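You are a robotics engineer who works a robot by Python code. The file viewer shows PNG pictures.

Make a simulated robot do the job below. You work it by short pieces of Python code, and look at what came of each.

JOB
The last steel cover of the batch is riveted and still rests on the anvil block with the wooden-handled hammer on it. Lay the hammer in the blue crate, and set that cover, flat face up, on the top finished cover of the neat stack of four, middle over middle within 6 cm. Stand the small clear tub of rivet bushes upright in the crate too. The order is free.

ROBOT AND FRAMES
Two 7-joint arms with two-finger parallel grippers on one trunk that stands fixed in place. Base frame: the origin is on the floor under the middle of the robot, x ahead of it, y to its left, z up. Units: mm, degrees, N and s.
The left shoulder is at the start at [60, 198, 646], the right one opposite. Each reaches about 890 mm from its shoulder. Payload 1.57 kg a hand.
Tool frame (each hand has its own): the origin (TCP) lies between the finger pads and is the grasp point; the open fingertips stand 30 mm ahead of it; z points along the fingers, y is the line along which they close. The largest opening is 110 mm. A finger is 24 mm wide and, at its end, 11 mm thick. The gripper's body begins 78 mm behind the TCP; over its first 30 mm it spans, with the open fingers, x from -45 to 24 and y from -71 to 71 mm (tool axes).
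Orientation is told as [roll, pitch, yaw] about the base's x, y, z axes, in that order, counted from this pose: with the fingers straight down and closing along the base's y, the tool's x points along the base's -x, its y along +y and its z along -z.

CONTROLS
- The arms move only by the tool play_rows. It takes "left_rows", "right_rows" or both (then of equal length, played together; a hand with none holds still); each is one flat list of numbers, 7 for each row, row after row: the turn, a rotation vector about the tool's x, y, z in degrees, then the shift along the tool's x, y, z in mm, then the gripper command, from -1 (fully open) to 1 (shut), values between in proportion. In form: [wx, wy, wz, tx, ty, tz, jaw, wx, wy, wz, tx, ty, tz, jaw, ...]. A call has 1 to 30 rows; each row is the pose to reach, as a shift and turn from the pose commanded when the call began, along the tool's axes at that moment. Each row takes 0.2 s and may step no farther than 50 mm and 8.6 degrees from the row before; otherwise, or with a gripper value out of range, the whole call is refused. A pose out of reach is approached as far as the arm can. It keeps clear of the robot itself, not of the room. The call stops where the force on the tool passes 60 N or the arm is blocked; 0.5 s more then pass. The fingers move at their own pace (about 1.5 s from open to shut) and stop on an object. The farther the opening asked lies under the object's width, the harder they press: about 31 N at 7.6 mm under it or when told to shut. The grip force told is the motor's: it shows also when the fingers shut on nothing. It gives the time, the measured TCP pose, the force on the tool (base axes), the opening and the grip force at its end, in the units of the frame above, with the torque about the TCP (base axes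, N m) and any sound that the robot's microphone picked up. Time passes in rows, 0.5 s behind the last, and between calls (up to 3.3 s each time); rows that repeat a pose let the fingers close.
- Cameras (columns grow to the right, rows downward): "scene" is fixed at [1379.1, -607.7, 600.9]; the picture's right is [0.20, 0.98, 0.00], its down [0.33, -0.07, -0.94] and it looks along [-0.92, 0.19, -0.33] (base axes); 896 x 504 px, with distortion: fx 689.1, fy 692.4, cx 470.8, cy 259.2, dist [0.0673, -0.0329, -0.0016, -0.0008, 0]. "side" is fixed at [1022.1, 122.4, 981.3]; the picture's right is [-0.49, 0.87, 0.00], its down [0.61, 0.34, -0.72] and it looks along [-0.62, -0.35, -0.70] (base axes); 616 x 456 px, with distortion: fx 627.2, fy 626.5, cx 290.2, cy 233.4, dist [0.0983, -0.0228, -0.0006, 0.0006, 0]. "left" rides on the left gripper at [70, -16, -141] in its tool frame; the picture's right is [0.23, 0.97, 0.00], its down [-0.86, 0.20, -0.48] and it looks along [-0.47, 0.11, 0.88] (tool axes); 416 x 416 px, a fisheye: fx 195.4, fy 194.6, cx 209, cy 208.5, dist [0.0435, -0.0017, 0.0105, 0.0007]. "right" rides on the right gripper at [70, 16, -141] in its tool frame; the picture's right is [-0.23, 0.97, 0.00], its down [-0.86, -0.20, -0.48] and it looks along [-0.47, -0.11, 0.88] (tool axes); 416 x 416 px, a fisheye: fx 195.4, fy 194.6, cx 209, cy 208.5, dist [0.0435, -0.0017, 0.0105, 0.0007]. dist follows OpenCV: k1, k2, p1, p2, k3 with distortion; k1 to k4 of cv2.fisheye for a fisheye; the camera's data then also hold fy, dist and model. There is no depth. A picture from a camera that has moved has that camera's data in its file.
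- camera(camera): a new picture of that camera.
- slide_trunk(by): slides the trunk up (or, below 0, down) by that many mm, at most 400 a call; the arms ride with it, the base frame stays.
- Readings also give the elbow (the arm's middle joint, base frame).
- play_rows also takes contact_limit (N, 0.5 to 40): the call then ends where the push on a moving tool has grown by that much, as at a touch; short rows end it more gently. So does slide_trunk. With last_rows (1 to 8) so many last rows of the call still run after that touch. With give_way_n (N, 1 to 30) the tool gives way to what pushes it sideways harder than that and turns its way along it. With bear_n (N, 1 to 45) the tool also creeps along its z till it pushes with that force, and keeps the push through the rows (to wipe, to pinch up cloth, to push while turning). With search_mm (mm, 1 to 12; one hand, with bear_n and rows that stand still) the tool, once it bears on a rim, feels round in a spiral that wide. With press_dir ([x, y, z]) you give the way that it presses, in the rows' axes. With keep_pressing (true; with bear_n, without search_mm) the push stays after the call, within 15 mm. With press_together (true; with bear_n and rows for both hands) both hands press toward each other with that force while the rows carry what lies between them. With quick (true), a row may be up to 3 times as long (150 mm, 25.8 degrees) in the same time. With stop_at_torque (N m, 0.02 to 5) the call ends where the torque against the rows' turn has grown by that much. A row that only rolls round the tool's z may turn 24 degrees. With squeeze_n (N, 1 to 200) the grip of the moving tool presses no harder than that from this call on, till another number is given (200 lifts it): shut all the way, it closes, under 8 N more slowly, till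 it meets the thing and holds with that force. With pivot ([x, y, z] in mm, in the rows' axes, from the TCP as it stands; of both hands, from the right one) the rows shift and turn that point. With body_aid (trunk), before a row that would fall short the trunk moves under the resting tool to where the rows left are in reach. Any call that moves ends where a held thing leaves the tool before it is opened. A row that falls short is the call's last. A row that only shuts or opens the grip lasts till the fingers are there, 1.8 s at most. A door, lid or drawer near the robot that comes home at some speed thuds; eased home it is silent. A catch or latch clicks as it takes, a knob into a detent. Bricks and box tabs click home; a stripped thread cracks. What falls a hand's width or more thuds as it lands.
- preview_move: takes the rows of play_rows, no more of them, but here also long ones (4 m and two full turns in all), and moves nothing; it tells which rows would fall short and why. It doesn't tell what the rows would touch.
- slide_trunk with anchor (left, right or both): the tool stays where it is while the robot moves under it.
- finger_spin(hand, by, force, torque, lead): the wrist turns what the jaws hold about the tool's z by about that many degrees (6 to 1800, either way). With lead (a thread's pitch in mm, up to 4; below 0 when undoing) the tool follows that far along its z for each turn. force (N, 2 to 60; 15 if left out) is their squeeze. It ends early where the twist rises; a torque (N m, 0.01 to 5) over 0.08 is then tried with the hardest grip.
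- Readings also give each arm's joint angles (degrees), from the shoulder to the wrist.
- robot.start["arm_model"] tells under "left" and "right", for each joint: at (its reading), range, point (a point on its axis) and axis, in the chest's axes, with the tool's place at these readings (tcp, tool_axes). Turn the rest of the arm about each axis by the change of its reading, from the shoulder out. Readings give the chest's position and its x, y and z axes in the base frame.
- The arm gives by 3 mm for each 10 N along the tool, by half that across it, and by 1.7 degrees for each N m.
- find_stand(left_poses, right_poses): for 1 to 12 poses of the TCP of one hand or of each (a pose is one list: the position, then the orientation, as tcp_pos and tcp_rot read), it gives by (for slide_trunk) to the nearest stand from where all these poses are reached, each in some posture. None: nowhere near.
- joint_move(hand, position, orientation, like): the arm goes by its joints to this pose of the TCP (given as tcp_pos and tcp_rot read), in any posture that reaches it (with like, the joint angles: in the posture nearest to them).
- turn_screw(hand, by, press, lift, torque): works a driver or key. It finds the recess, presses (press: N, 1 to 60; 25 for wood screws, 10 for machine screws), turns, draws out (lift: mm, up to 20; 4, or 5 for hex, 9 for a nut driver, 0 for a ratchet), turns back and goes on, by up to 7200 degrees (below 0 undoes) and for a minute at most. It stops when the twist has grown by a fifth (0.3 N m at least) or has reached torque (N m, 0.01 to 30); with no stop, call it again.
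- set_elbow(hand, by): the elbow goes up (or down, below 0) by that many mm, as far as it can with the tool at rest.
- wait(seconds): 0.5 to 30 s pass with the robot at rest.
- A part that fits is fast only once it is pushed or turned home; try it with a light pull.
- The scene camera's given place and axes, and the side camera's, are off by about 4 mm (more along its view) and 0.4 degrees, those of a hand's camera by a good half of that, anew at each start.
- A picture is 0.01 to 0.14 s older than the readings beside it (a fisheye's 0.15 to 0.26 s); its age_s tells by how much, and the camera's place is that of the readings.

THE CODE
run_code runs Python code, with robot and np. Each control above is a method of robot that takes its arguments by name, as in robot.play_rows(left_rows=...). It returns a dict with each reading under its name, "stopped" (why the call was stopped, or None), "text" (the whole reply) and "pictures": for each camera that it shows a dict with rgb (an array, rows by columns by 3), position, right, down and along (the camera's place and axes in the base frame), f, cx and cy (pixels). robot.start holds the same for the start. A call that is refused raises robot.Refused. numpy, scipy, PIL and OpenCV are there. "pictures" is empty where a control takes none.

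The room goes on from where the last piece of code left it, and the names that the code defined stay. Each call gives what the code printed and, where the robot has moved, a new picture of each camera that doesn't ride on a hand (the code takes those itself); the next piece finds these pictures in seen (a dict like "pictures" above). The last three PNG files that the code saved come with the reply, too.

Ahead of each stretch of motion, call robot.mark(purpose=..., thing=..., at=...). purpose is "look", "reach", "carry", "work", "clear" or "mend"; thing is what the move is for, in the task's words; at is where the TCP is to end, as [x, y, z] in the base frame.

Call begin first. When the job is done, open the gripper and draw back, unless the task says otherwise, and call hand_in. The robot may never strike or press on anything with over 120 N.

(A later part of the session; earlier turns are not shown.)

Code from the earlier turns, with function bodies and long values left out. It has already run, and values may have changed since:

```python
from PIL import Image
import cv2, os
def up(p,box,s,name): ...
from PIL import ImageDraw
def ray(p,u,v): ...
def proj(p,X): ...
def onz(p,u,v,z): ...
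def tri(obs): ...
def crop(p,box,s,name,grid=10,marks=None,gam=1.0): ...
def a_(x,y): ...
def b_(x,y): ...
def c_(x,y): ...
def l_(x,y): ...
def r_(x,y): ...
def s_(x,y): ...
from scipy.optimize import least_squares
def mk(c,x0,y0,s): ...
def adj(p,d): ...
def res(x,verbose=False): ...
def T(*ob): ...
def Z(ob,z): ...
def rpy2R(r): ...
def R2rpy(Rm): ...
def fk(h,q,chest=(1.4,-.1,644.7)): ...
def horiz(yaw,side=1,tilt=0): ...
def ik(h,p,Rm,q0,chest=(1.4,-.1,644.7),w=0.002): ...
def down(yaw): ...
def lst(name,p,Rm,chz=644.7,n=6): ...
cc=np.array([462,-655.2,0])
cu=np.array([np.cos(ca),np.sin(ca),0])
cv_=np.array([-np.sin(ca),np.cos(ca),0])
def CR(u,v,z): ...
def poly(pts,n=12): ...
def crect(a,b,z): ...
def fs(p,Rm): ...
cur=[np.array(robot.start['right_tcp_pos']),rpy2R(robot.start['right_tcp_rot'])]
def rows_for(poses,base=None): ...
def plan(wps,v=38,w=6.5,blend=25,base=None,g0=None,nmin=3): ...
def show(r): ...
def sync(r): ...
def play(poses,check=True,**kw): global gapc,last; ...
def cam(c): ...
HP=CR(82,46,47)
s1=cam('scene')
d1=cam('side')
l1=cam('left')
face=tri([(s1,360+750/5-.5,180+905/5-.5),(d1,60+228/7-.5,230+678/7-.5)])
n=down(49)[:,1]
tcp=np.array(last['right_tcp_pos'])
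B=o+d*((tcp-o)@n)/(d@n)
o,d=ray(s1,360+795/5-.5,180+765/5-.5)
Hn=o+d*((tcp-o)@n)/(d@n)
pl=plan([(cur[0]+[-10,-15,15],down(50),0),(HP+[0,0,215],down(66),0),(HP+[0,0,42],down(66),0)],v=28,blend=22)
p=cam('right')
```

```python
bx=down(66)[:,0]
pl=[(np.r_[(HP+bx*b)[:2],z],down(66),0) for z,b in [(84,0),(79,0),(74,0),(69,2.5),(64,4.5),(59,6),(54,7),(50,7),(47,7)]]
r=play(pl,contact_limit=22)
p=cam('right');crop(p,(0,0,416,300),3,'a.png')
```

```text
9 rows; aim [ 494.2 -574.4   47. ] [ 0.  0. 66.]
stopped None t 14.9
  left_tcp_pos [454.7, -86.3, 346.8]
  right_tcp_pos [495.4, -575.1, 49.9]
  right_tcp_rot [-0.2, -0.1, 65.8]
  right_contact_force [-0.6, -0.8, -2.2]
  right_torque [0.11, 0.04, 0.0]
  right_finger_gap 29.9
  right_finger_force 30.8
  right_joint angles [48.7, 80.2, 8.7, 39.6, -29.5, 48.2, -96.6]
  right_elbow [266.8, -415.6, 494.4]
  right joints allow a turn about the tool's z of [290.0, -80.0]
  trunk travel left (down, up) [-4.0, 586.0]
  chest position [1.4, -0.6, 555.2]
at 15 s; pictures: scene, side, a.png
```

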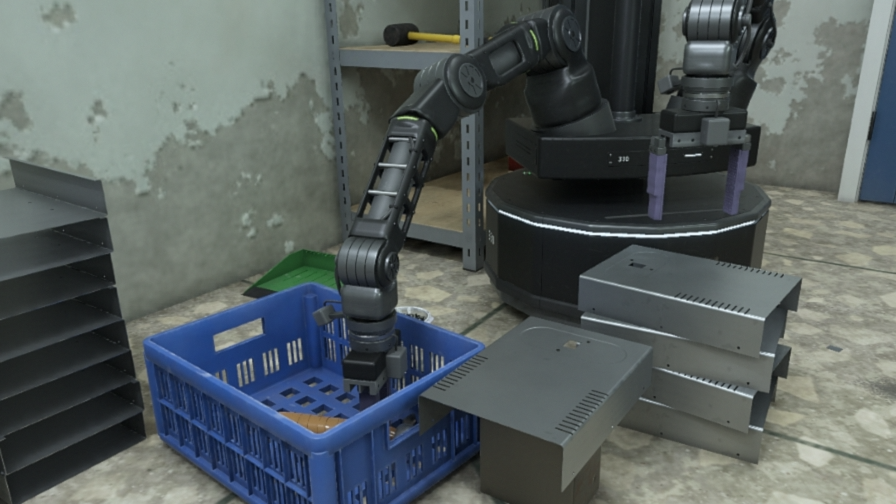

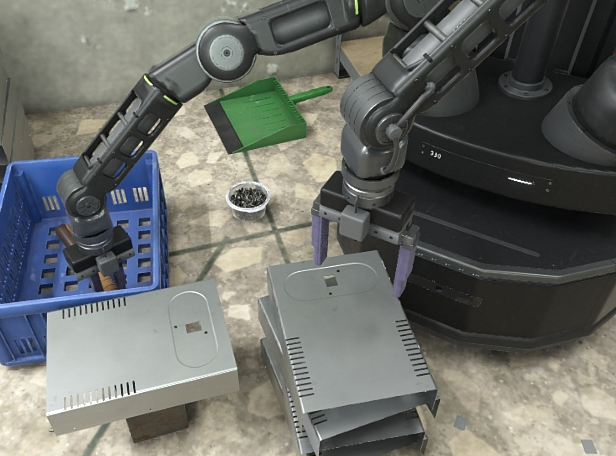

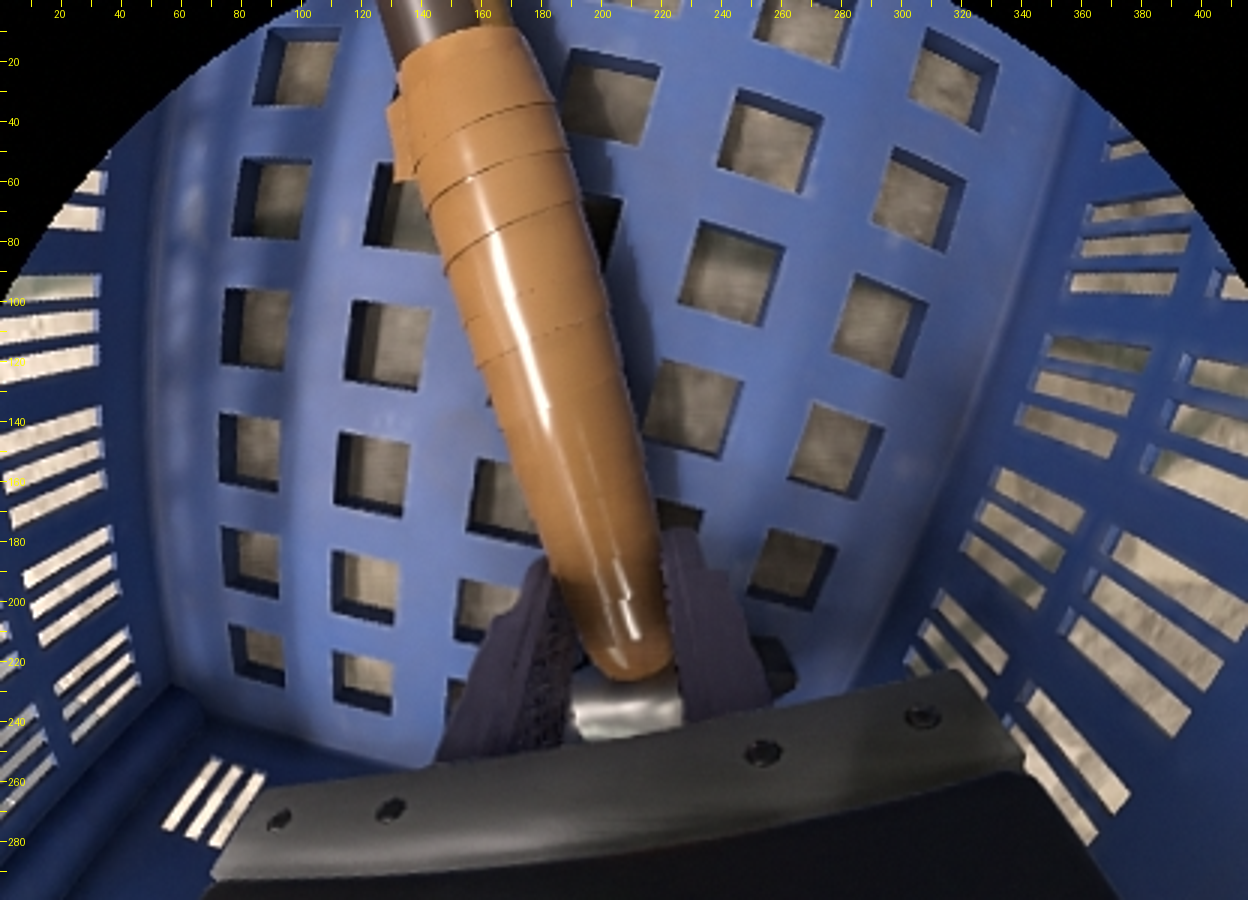

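```python
robot.mark(purpose='clear',thing='wooden-handled hammer',at=[float(cur[0][0]),float(cur[0][1]),245.])
c0=cur[0].copy()
r=play([(c0+[0,0,-1],down(66),56)])
p=cam('right');crop(p,(0,0,416,300),2,'b.png')
TB=np.array([126.8,-493.5,0])
pl=plan([(c0+[0,0,90],down(66),58),(c0+[-15,8,205],down(62),70),(TB+[60,-10,250],down(24),110),(TB+[0,0,190],down(20),110),(TB+[0,0,102],down(20),110)],v=42,blend=22)
print(len(pl),robot.preview_move(right_rows=rows_for(pl+[(TB+[0,0,50],down(20),110)]))['text'])
if r['stopped'] is None or 'left' in str(r['stopped']):
    robot.mark(purpose='reach',thing='small clear tub of rivet bushes',at=[126.8,-493.5,52.])
    r=play(pl)
    p=cam('right');pT=p
    def circ(c,rad,z): 
        t=np.linspace(0,2*np.pi,73);return np.c_[c[0]+rad*np.cos(t),c[1]+rad*np.sin(t),np.full(73,z)]
    crop(p,(110,80,310,270),6,'a.png',marks=[circ(TB,52,46)])
```

```text
1 rows; aim [ 494.2 -574.4   46. ] [ 0.  0. 66.]
stopped None t 15.6
  left_tcp_pos [454.7, -86.2, 346.7]
  right_tcp_pos [495.5, -575.0, 47.4]
  right_tcp_rot [-0.2, -0.2, 65.8]
  right_contact_force [0.1, -0.2, -0.2]
  right_torque [0.0, -0.01, 0.02]
  right_finger_gap 55.6
  right_finger_force 0.0
  right_joint angles [48.7, 81.0, 8.9, 38.4, -29.4, 48.7, -96.9]
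  right_elbow [268.0, -416.7, 488.5]
  right joints allow a turn about the tool's z of [290.0, -80.0]
  trunk travel left (down, up) [-4.0, 586.0]
  chest position [1.4, -0.4, 555.3]
19 every row is in reach
19 rows; aim [ 126.8 -493.5  102. ] [ 0.  0. 20.]
stopped None t 19.7
  left_tcp_pos [454.7, -86.2, 346.9]
  right_tcp_pos [126.1, -493.2, 103.1]
  right_tcp_rot [0.1, 0.0, 20.4]
  right_contact_force [-0.3, -0.3, -0.9]
  right_torque [0.02, 0.0, 0.0]
  right_finger_gap 108.3
  right_finger_force 0.1
  right_joint angles [70.7, 39.7, -8.8, 123.9, -20.1, -3.0, -76.6]
  right_elbow [128.7, -476.3, 685.3]
  right joints allow a turn about the tool's z of [360.0, -190.0]
  trunk travel left (down, up) [-4.0, 586.0]
  chest position [1.3, -0.7, 555.3]
at 20 s; pictures: scene, side, b.png, a.png
```

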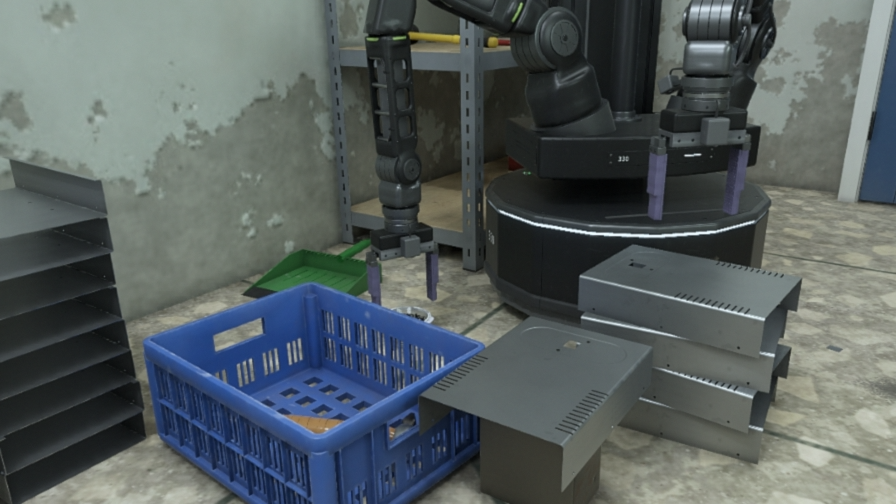

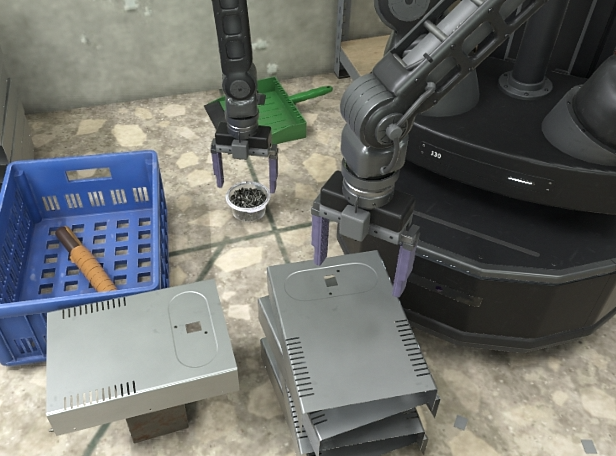

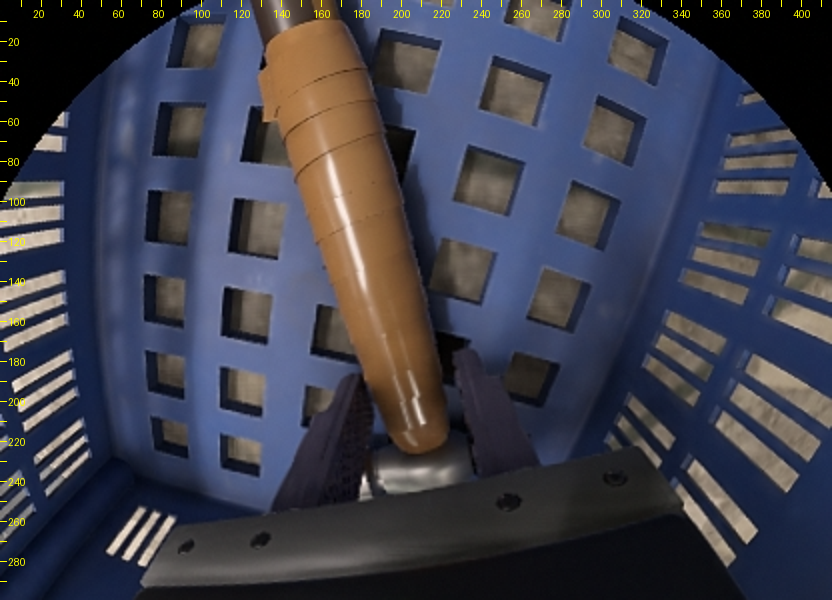

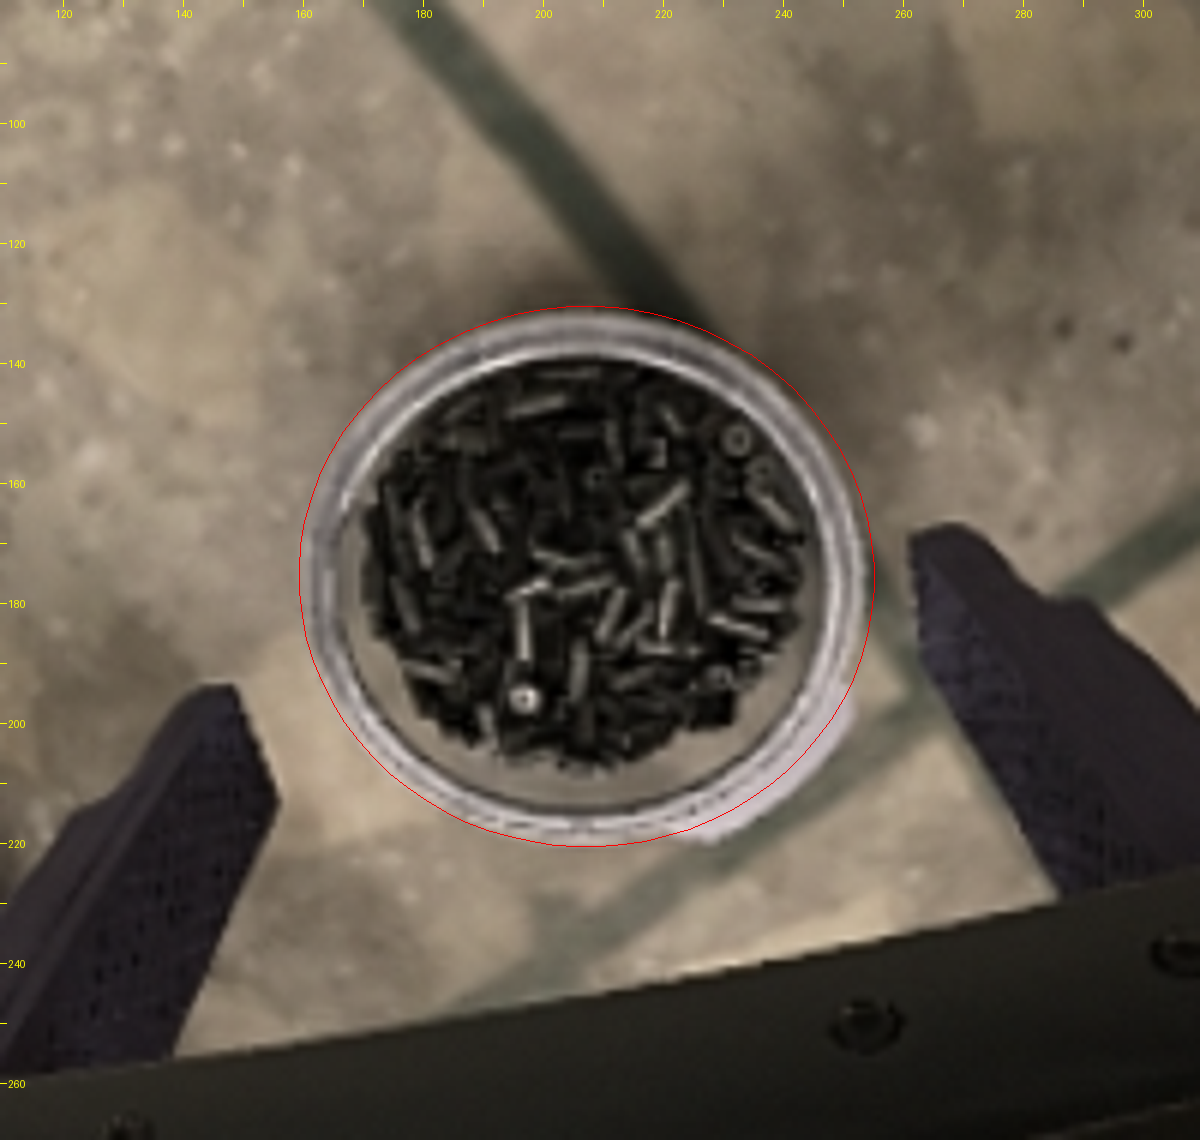

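```python
tcp=np.array(last['right_tcp_pos']);Rm=rpy2R(last['right_tcp_rot'])
for t in [(12,-54.2,30),(-12,-54.2,30),(12,54.2,30),(-12,54.2,30)]:
    print(((proj(pT,tcp+Rm@np.array(t))[0]-[110,80]+.5)*6).round())
pts=np.array([onz(pT,110+x/6-.5,80+y/6-.5,46) for x,y in [(309,575),(866,575),(588,312),(588,843),(390,392),(785,392),(392,768)]])
s=least_squares(lambda c:np.hypot(pts[:,0]-c[0],pts[:,1]-c[1])-c[2],[126,-493,50]);print(s.x,s.fun.round(1),Rm.T@(np.r_[s.x[:2],46]-tcp))
```

```text
[245. 661.]
[294. 787.]
[916. 512.]
[934. 653.]
[ 126.92289963 -493.33172172   50.70088271] [-0.4 -0.4  0.5  0.3 -0.1 -0.   0.1] [-0.72537449 -0.50995783 57.09919692]
at 20 s; pictures: none, as the robot has not moved
```

```python
d1=cam('side');s1=cam('scene')
def tipm(tcp,Rm,g): return [poly([tcp+Rm@np.array(t) for t in [(12,s*g/2,30),(-12,s*g/2,30),(-12,s*(g/2+11),30),(12,s*(g/2+11),30),(12,s*g/2,30)]],3) for s in(1,-1)]
M=tipm(tcp,Rm,108.5)+[circ([126.9,-493.3],50.7,46)]
crop(d1,(200,150,300,230),11,'a.png',marks=M);crop(s1,(360,270,450,335),12,'b.png',marks=M)
```

```text
at 20 s; pictures: a.png, b.png
```

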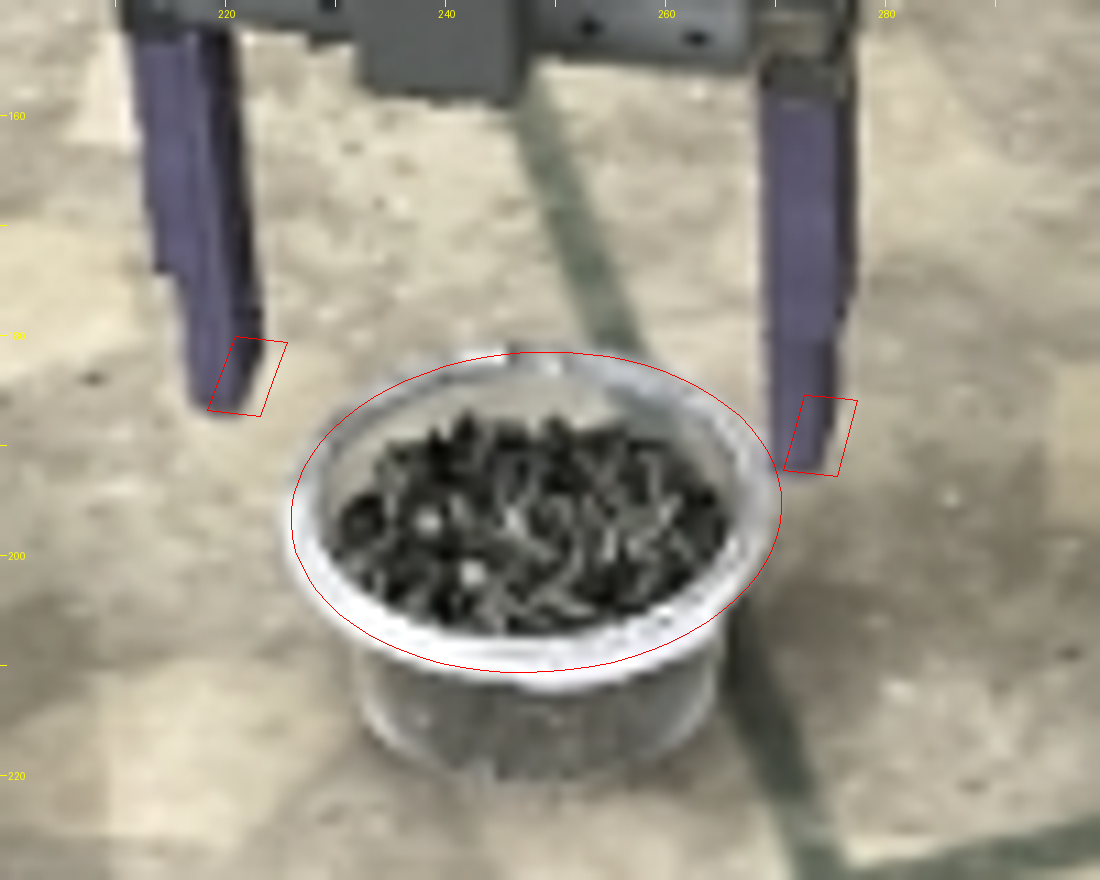

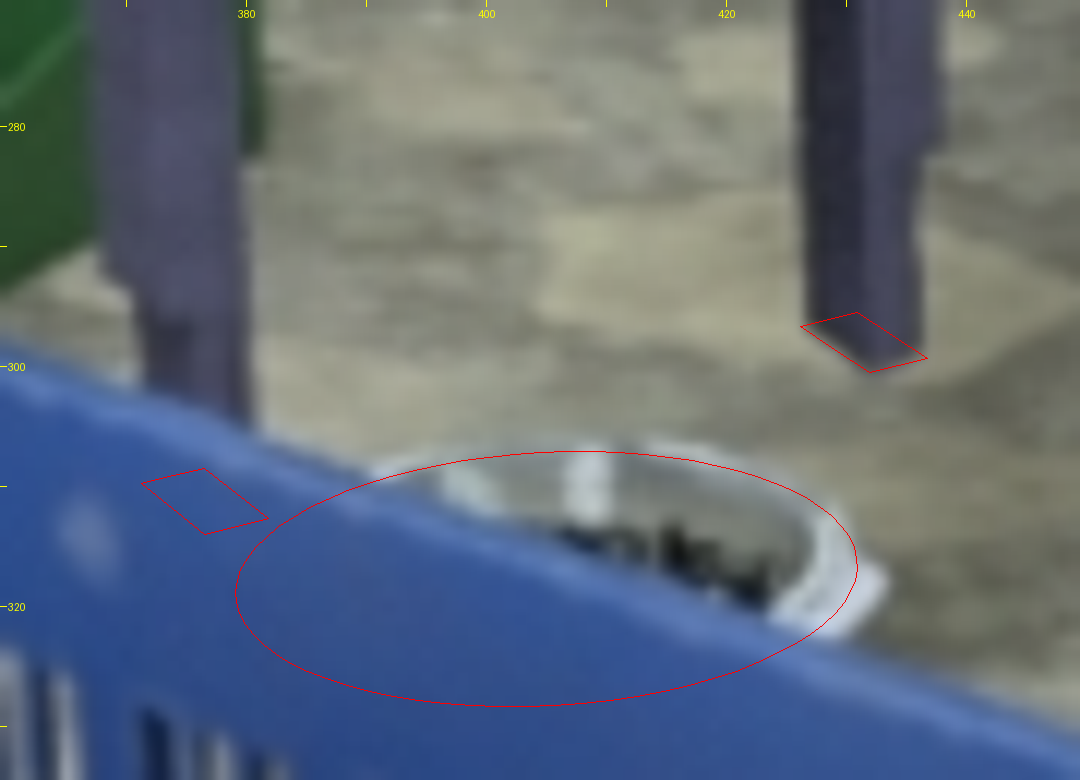

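```python
TG=TB+1.4*down(20)[:,1]
pl=[(TG+[0,0,z],down(20),110) for z in (97,90,83,76,69,62,55,49)]
r=play(pl,contact_limit=5)
if r['stopped'] is None:
    r=play([(TG+[0,0,49],down(20),0)],squeeze_n=13)
p=cam('right');crop(p,(60,40,360,300),3,'a.png')
d1=cam('side');crop(d1,(200,150,300,230),8,'b.png')
```

```text
8 rows; aim [ 126.3 -492.2   49. ] [ 0.  0. 20.]
stopped None t 22.2
  left_tcp_pos [454.7, -86.3, 346.8]
  right_tcp_pos [126.5, -491.5, 50.4]
  right_tcp_rot [0.1, 0.0, 20.4]
  right_contact_force [0.9, -0.4, 0.0]
  right_torque [0.02, -0.03, 0.01]
  right_finger_gap 108.3
  right_finger_force 0.1
  right_joint angles [70.8, 50.1, -9.3, 116.8, -19.9, -6.5, -75.7]
  right_elbow [138.1, -487.3, 627.7]
  right joints allow a turn about the tool's z of [360.0, -200.0]
  trunk travel left (down, up) [-4.0, 586.0]
  chest position [1.3, -0.8, 555.3]
1 rows; aim [ 126.3 -492.2   49. ] [ 0.  0. 20.]
stopped None t 23.5
  left_tcp_pos [454.7, -86.3, 346.8]
  right_tcp_pos [126.4, -491.4, 50.8]
  right_tcp_rot [0.1, -0.2, 20.1]
  right_contact_force [-0.9, 0.8, -0.4]
  right_mean force [-0.17, 0.18, 0.19]
  right_torque [-0.06, -0.04, 0.05]
  right_finger_gap 98.9
  right_finger_force 10.6
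  right_joint angles [71.3, 50.0, -8.9, 116.9, -20.0, -6.5, -75.6]
  right_elbow [138.4, -489.2, 630.7]
  right joints allow a turn about the tool's z of [360.0, -200.0]
  trunk travel left (down, up) [-4.0, 586.0]
  chest position [1.3, -0.8, 555.3]
at 24 s; pictures: scene, side, a.png, b.png
```

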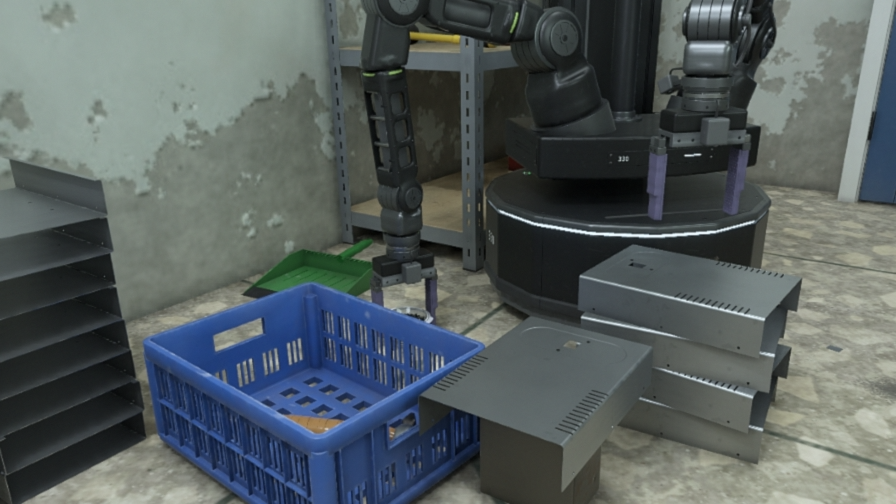

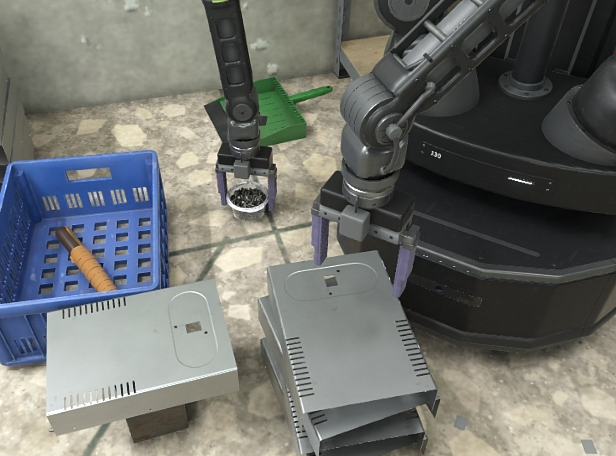

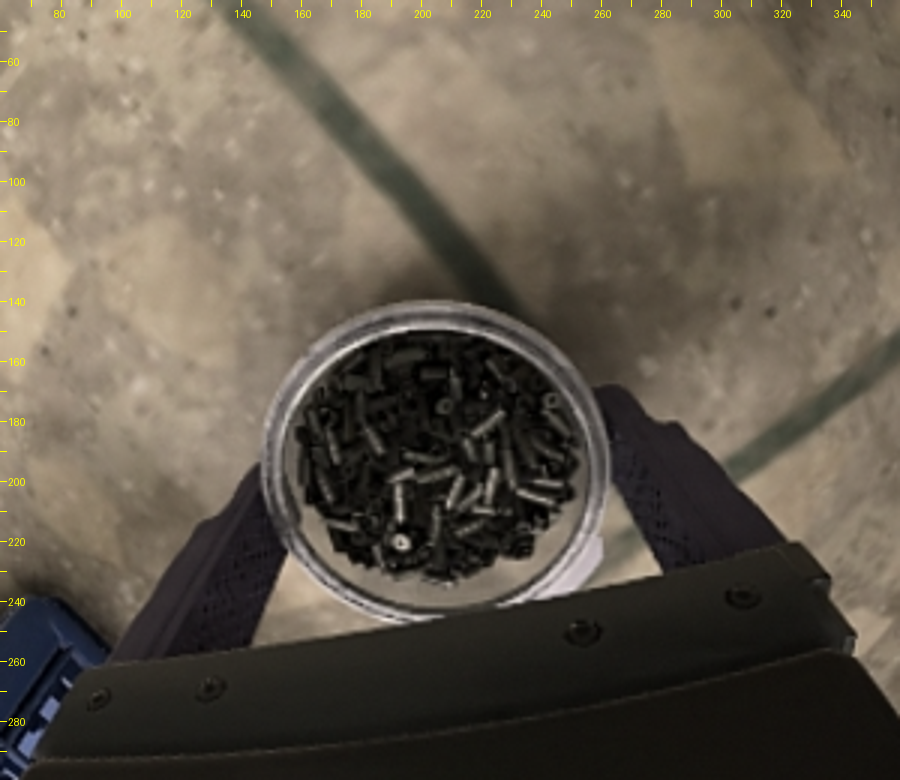

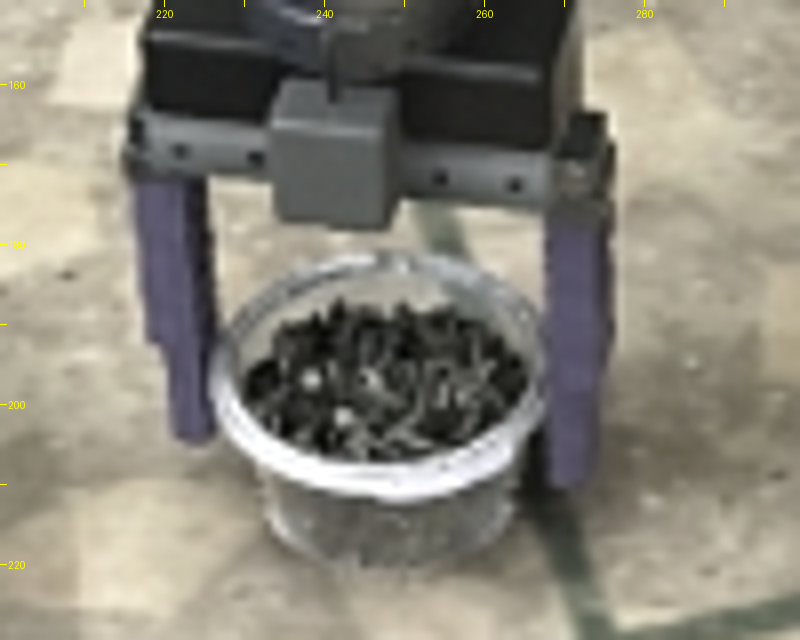

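```python
for u,v in [(60,231),(104,287)]:
    X=onz(d1,u,v,30)-cc;print(X@cu,X@cv_)
TP=CR(-88,55,64)
robot.mark(purpose='carry',thing='small clear tub of rivet bushes',at=[float(v) for v in TP])
r=play(plan([(TG+[0,0,85],down(20),0)],v=16))
p=cam('right');crop(p,(60,40,360,300),3,'a.png')
d1=cam('side');crop(d1,(200,140,300,230),8,'b.png')
```

```text
-126.6928313951423 -76.14455360387603
51.957279184640214 23.863795054996707
5 rows; aim [ 126.3 -492.2   85. ] [ 0.  0. 20.]
stopped None t 25.0
  left_tcp_pos [454.7, -86.4, 346.8]
  right_tcp_pos [125.7, -492.9, 86.4]
  right_tcp_rot [0.6, -0.2, 20.0]
  right_contact_force [-1.7, 0.6, -16.7]
  right_torque [-0.36, -0.03, 0.1]
  right_finger_gap 97.7
  right_finger_force 8.3
  right_joint angles [71.2, 43.0, -8.6, 121.8, -20.9, -3.9, -75.4]
  right_elbow [131.4, -478.5, 664.8]
  right joints allow a turn about the tool's z of [360.0, -200.0]
  trunk travel left (down, up) [-4.0, 586.0]
  chest position [1.4, -1.1, 555.2]
at 25 s; pictures: scene, side, a.png, b.png
```

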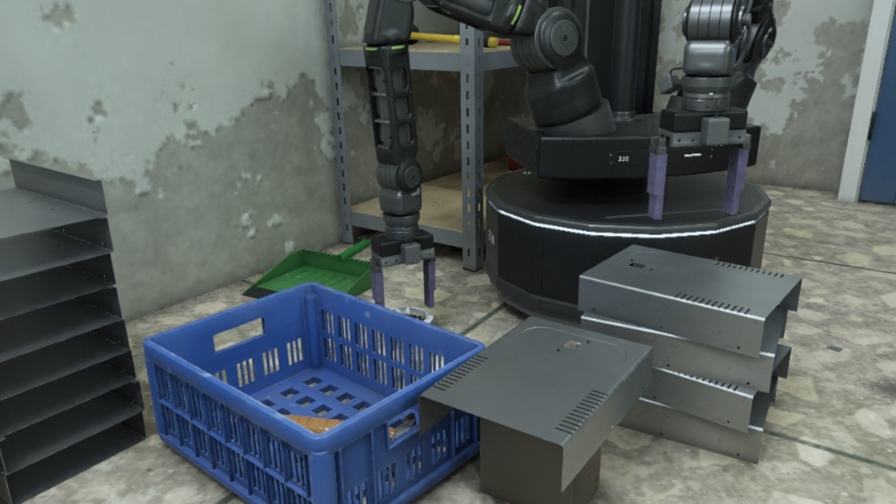

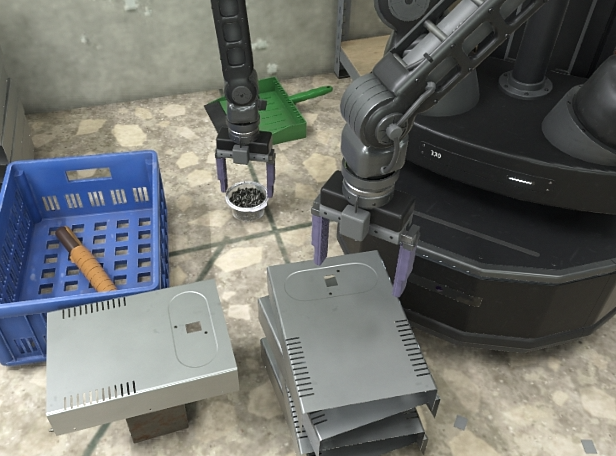

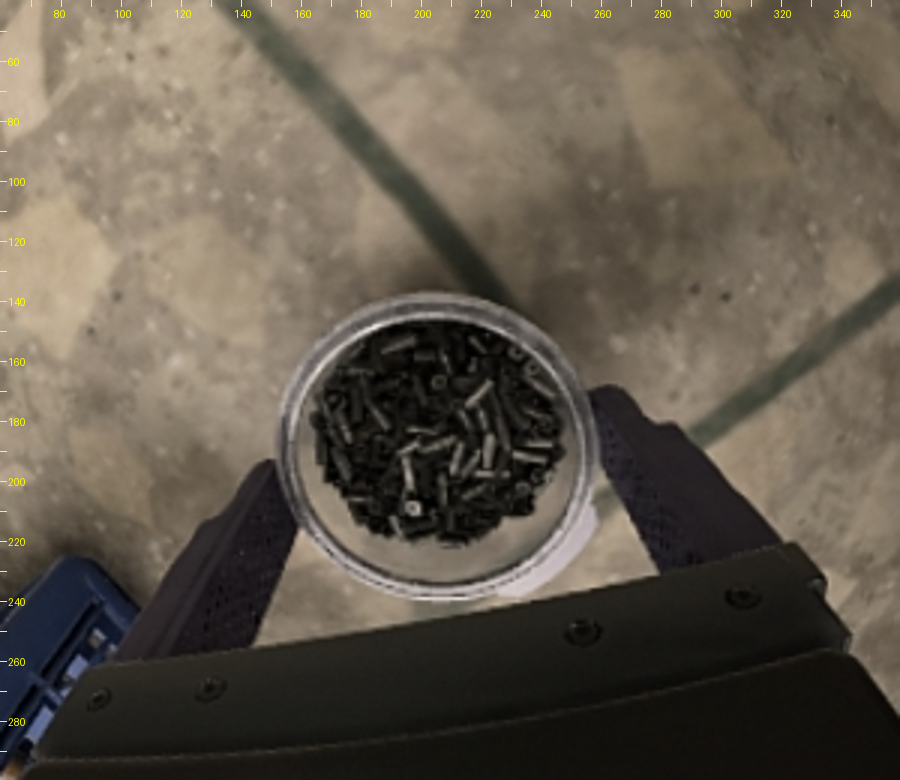

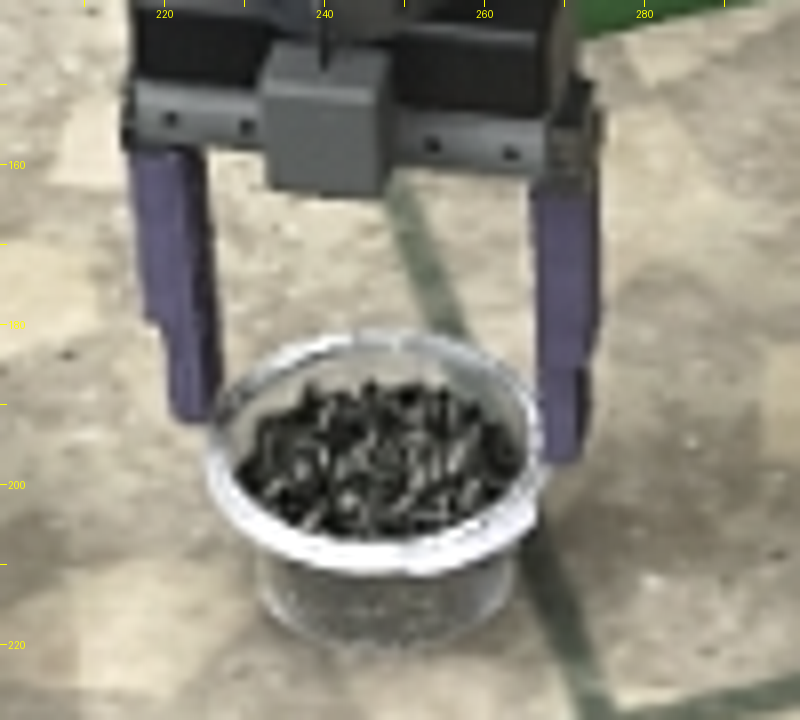

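```python
rr=robot.camera(camera='right');print(rr['text'])
p=cam('right');crop(p,(110,80,310,270),5,'a.png')
d1=cam('side');crop(d1,(200,140,300,230),9,'b.png',marks=[circ([126.9,-493.3],50.7,46)])
s1=cam('scene');crop(s1,(360,270,450,335),10,'c.png',marks=[circ([126.9,-493.3],50.7,46)])
```

```text
taken
at 28 s; pictures: a.png, b.png, c.png
```

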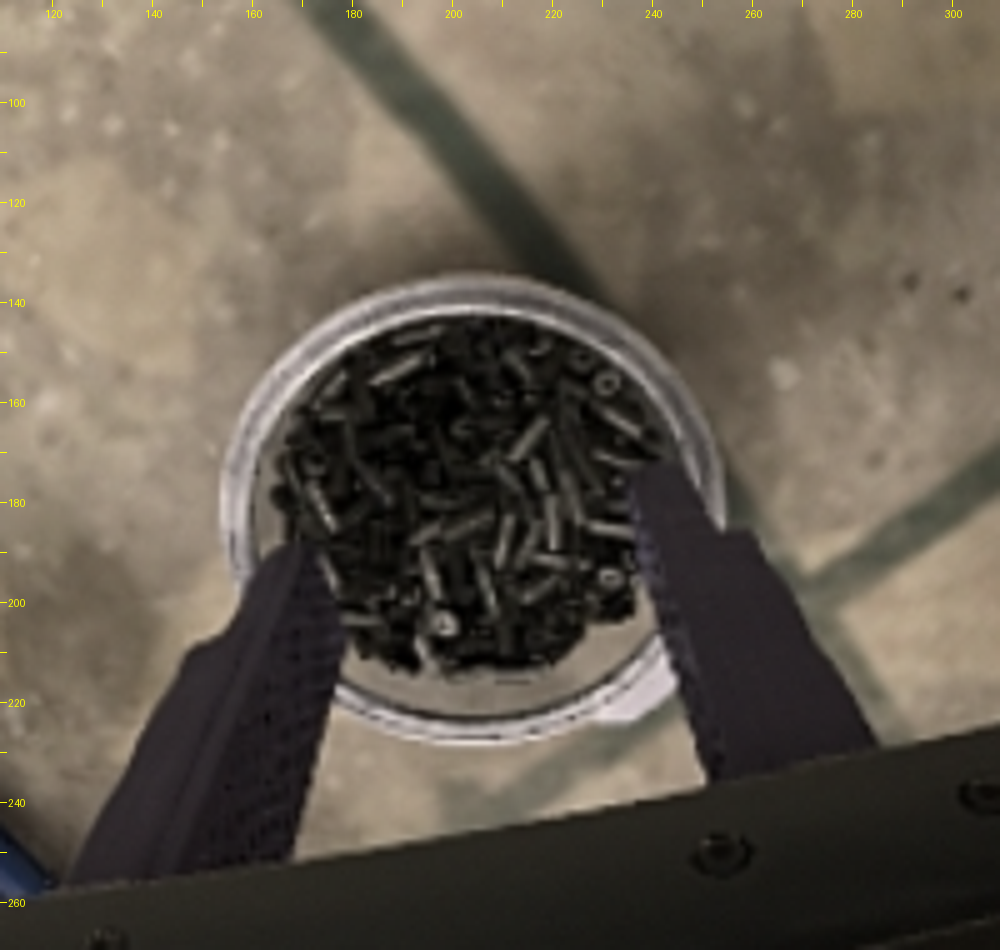

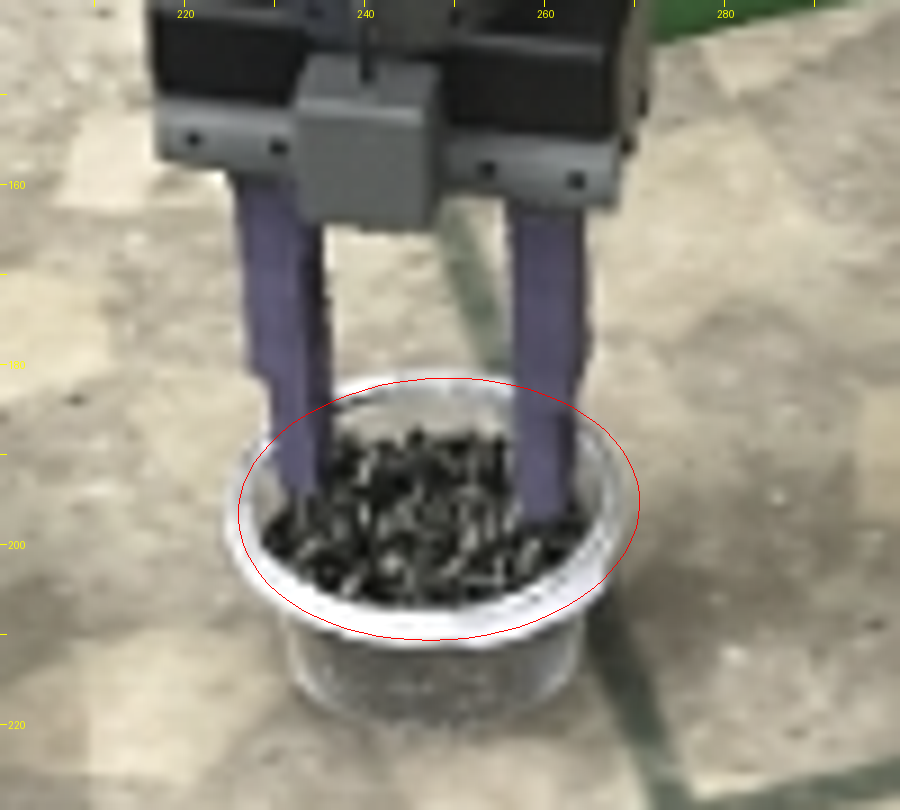

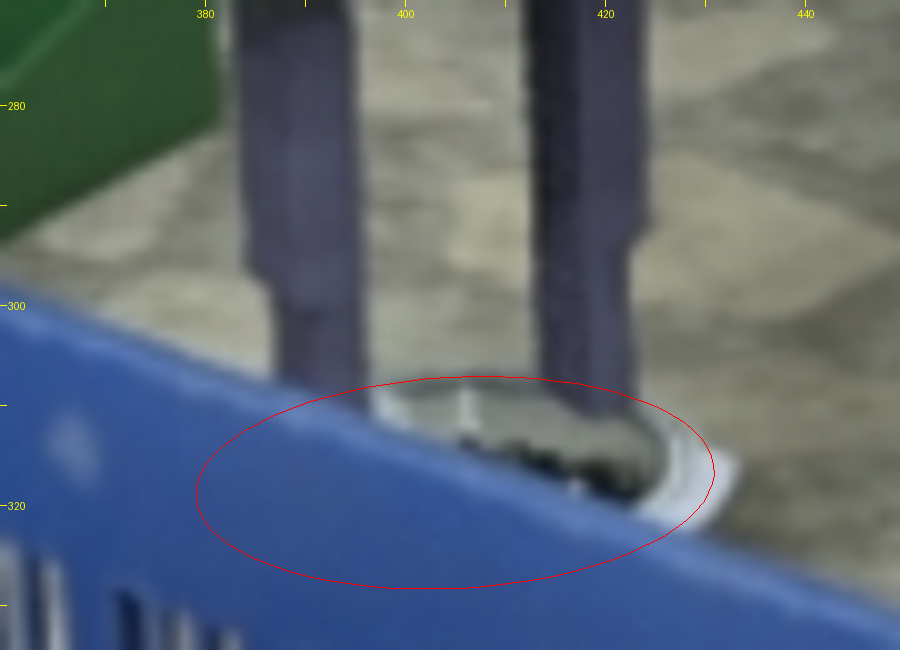

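```python
pts=np.array([onz(p,110+x/5-.5,80+y/5-.5,46) for x,y in [(220,505),(473,271),(726,500),(478,745),(293,342),(652,340),(350,716)]])
s=least_squares(lambda c:np.hypot(pts[:,0]-c[0],pts[:,1]-c[1])-c[2],[126,-493,50]);print(s.x,s.fun.round(1))
TG=np.r_[s.x[:2],0]+1.5*down(20)[:,1]+1.0*down(20)[:,0];print(TG)
assert np.linalg.norm(TG-TB)<7
robot.mark(purpose='mend',thing='small clear tub of rivet bushes',at=[float(TG[0]),float(TG[1]),38.])
r=play([(cur[0].copy(),down(20),110)],squeeze_n=200)
assert r['right_finger_gap']>107
pl=[(TG+[0,0,z],down(20),110) for z in (82,76,69,62,55,48,42,37)]
r=play(pl,contact_limit=5)
p=cam('right');crop(p,(60,40,360,300),3,'c.png')
if r['stopped'] is None:
    r=play([(TG+[0,0,37],down(20),91)]*2)
p=cam('right');pG=p;crop(p,(60,40,360,300),3,'a.png')
d1=cam('side');crop(d1,(200,150,300,230),8,'b.png')
```

```text
[ 128.7067163  -495.88782881   51.32015677] [-0.2  0.2 -0.3 -0.1 -0.2  0.3  0.3]
[ 127.25399347 -494.82031002    0.        ]
1 rows; aim [ 126.3 -492.2   85. ] [ 0.  0. 20.]
stopped None t 29.3
  left_tcp_pos [454.7, -86.3, 346.8]
  right_tcp_pos [126.0, -493.4, 86.4]
  right_tcp_rot [0.2, -0.1, 19.9]
  right_contact_force [0.1, -0.2, -0.4]
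  right_mean force [-0.09, 0.18, 0.04]
  right_torque [0.01, -0.01, 0.01]
  right_finger_gap 110.0
  right_finger_force 0.0
  right_joint angles [71.0, 43.1, -8.9, 121.8, -21.0, -4.4, -75.2]
  right_elbow [132.6, -480.9, 668.9]
  right joints allow a turn about the tool's z of [360.0, -200.0]
  trunk travel left (down, up) [-4.0, 586.0]
  chest position [1.3, -0.7, 555.3]
8 rows; aim [ 127.3 -494.8   37. ] [ 0.  0. 20.]
stopped None t 31.7
  left_tcp_pos [454.7, -86.3, 346.8]
  right_tcp_pos [127.3, -494.7, 37.9]
  right_tcp_rot [0.2, -0.1, 19.9]
  right_contact_force [0.1, 1.2, 0.6]
  right_torque [0.02, -0.01, 0.02]
  right_finger_gap 110.0
  right_finger_force 0.0
  right_joint angles [71.4, 52.3, -8.9, 114.5, -20.9, -6.4, -74.4]
  right_elbow [138.9, -490.0, 622.0]
  right joints allow a turn about the tool's z of [360.0, -200.0]
  trunk travel left (down, up) [-4.0, 586.0]
  chest position [1.3, -0.8, 555.3]
2 rows; aim [ 127.3 -494.8   37. ] [ 0.  0. 20.]
stopped None t 33.8
  left_tcp_pos [454.8, -86.2, 346.8]
  right_tcp_pos [126.5, -495.0, 37.1]
  right_tcp_rot [0.1, 0.0, 19.8]
  right_contact_force [-1.1, 1.6, -0.9]
  right_mean force [-0.86, 0.82, 0.35]
  right_torque [-0.15, -0.07, 0.06]
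  right_finger_gap 94.4
  right_finger_force 14.3
  right_joint angles [71.2, 52.3, -9.1, 114.8, -20.8, -6.9, -74.3]
  right_elbow [138.9, -490.0, 622.0]
  right joints allow a turn about the tool's z of [360.0, -200.0]
  trunk travel left (down, up) [-4.0, 586.0]
  chest position [1.3, -0.8, 555.2]
at 34 s; pictures: scene, side, c.png, a.png, b.png
```

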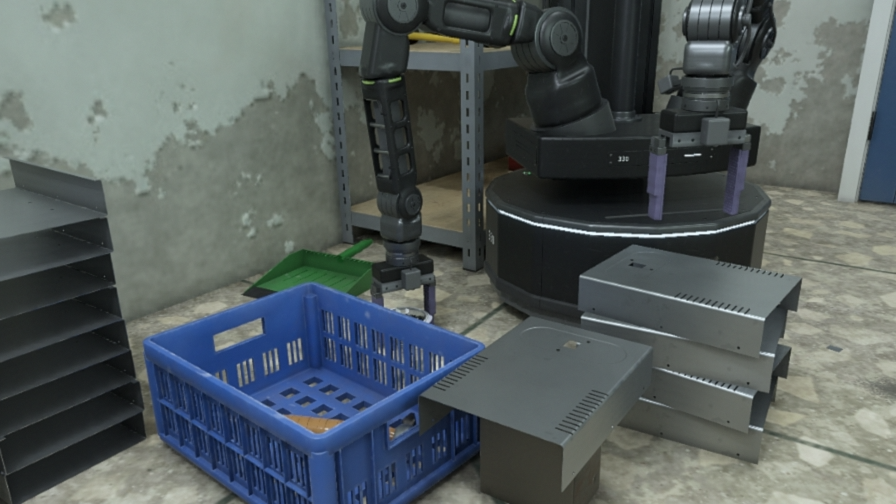

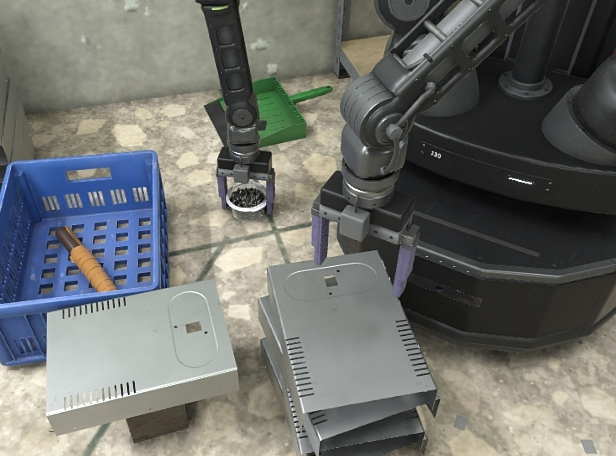

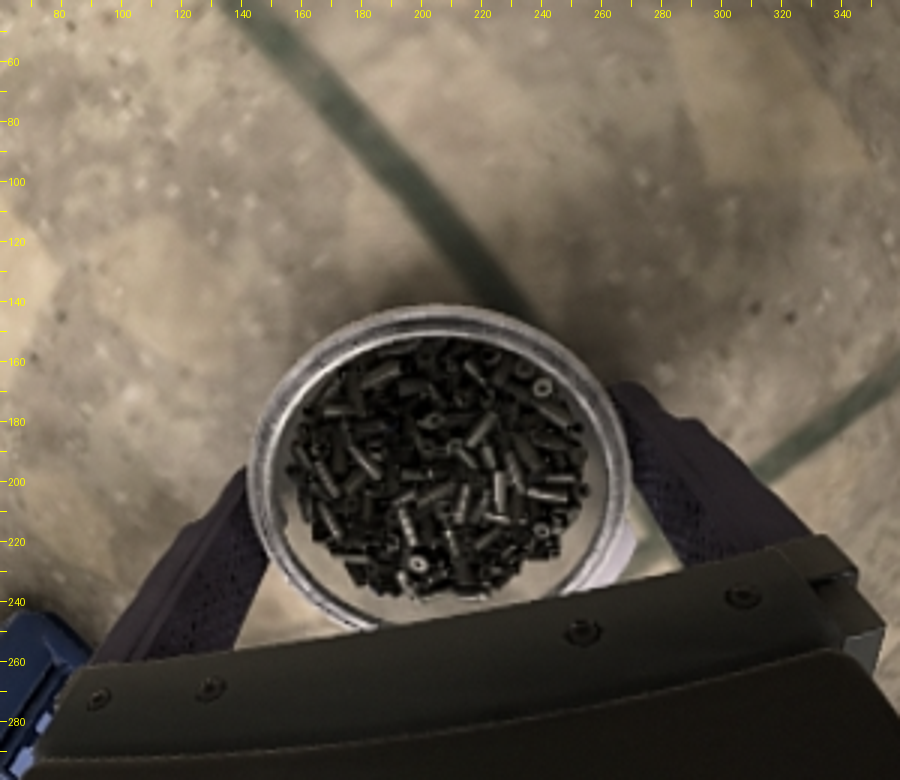

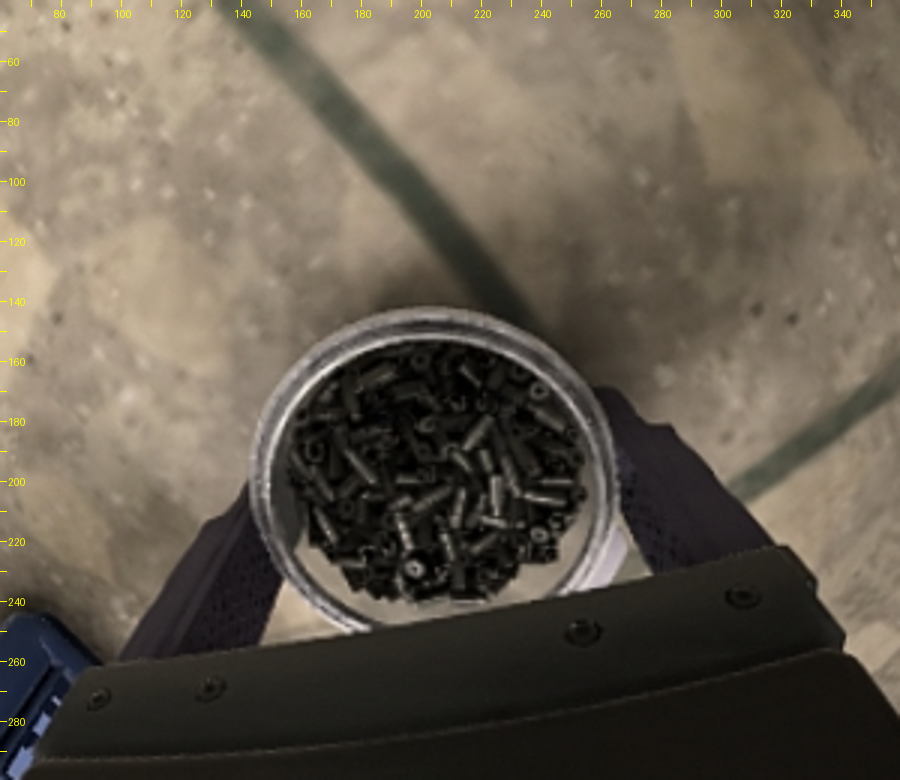

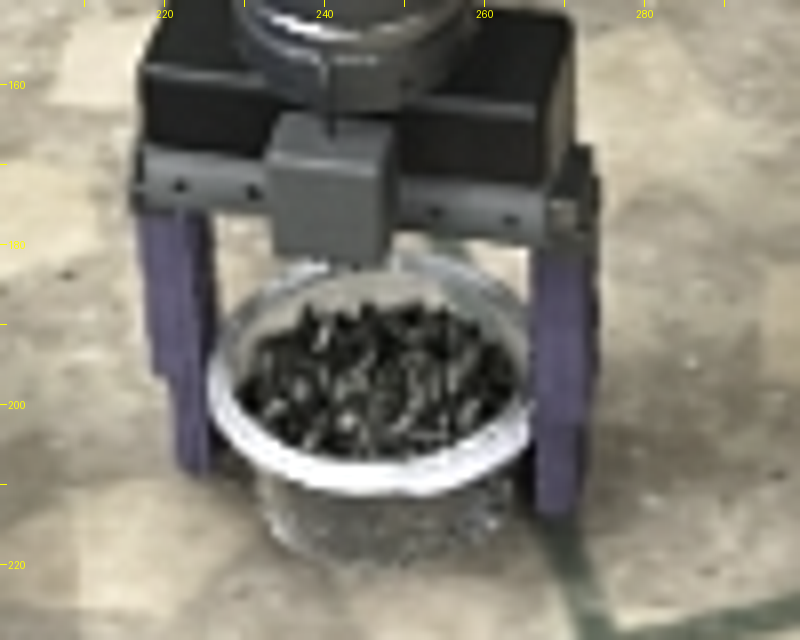

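```python
p=cam('right')
def ortho(p,c,z,half=70,s=7,yaw=20):
    Rm=down(yaw);n=2*half*s;a=(np.arange(n)-n/2+.5)/s
    U,V=np.meshgrid(a,a);X=np.r_[c[:2],z]+U[...,None]*Rm[:,1]-V[...,None]*Rm[:,0]
    q=proj(p,X.reshape(-1,3)).reshape(n,n,2).astype(np.float32)
    im=Image.fromarray(cv2.remap((255*(p['rgb']/255.)**.7).astype(np.uint8),q[...,0],q[...,1],cv2.INTER_CUBIC))
    d=ImageDraw.Draw(im);d.ellipse([n/2-51*s,n/2-51*s,n/2+51*s,n/2+51*s],outline='red');return im
ortho(p,TG-1.8*down(20)[:,1],46.5).save('a.png');ortho(pT,[126.9,-493.3],46.5).save('b.png')
```

```text
at 34 s; pictures: a.png, b.png
```

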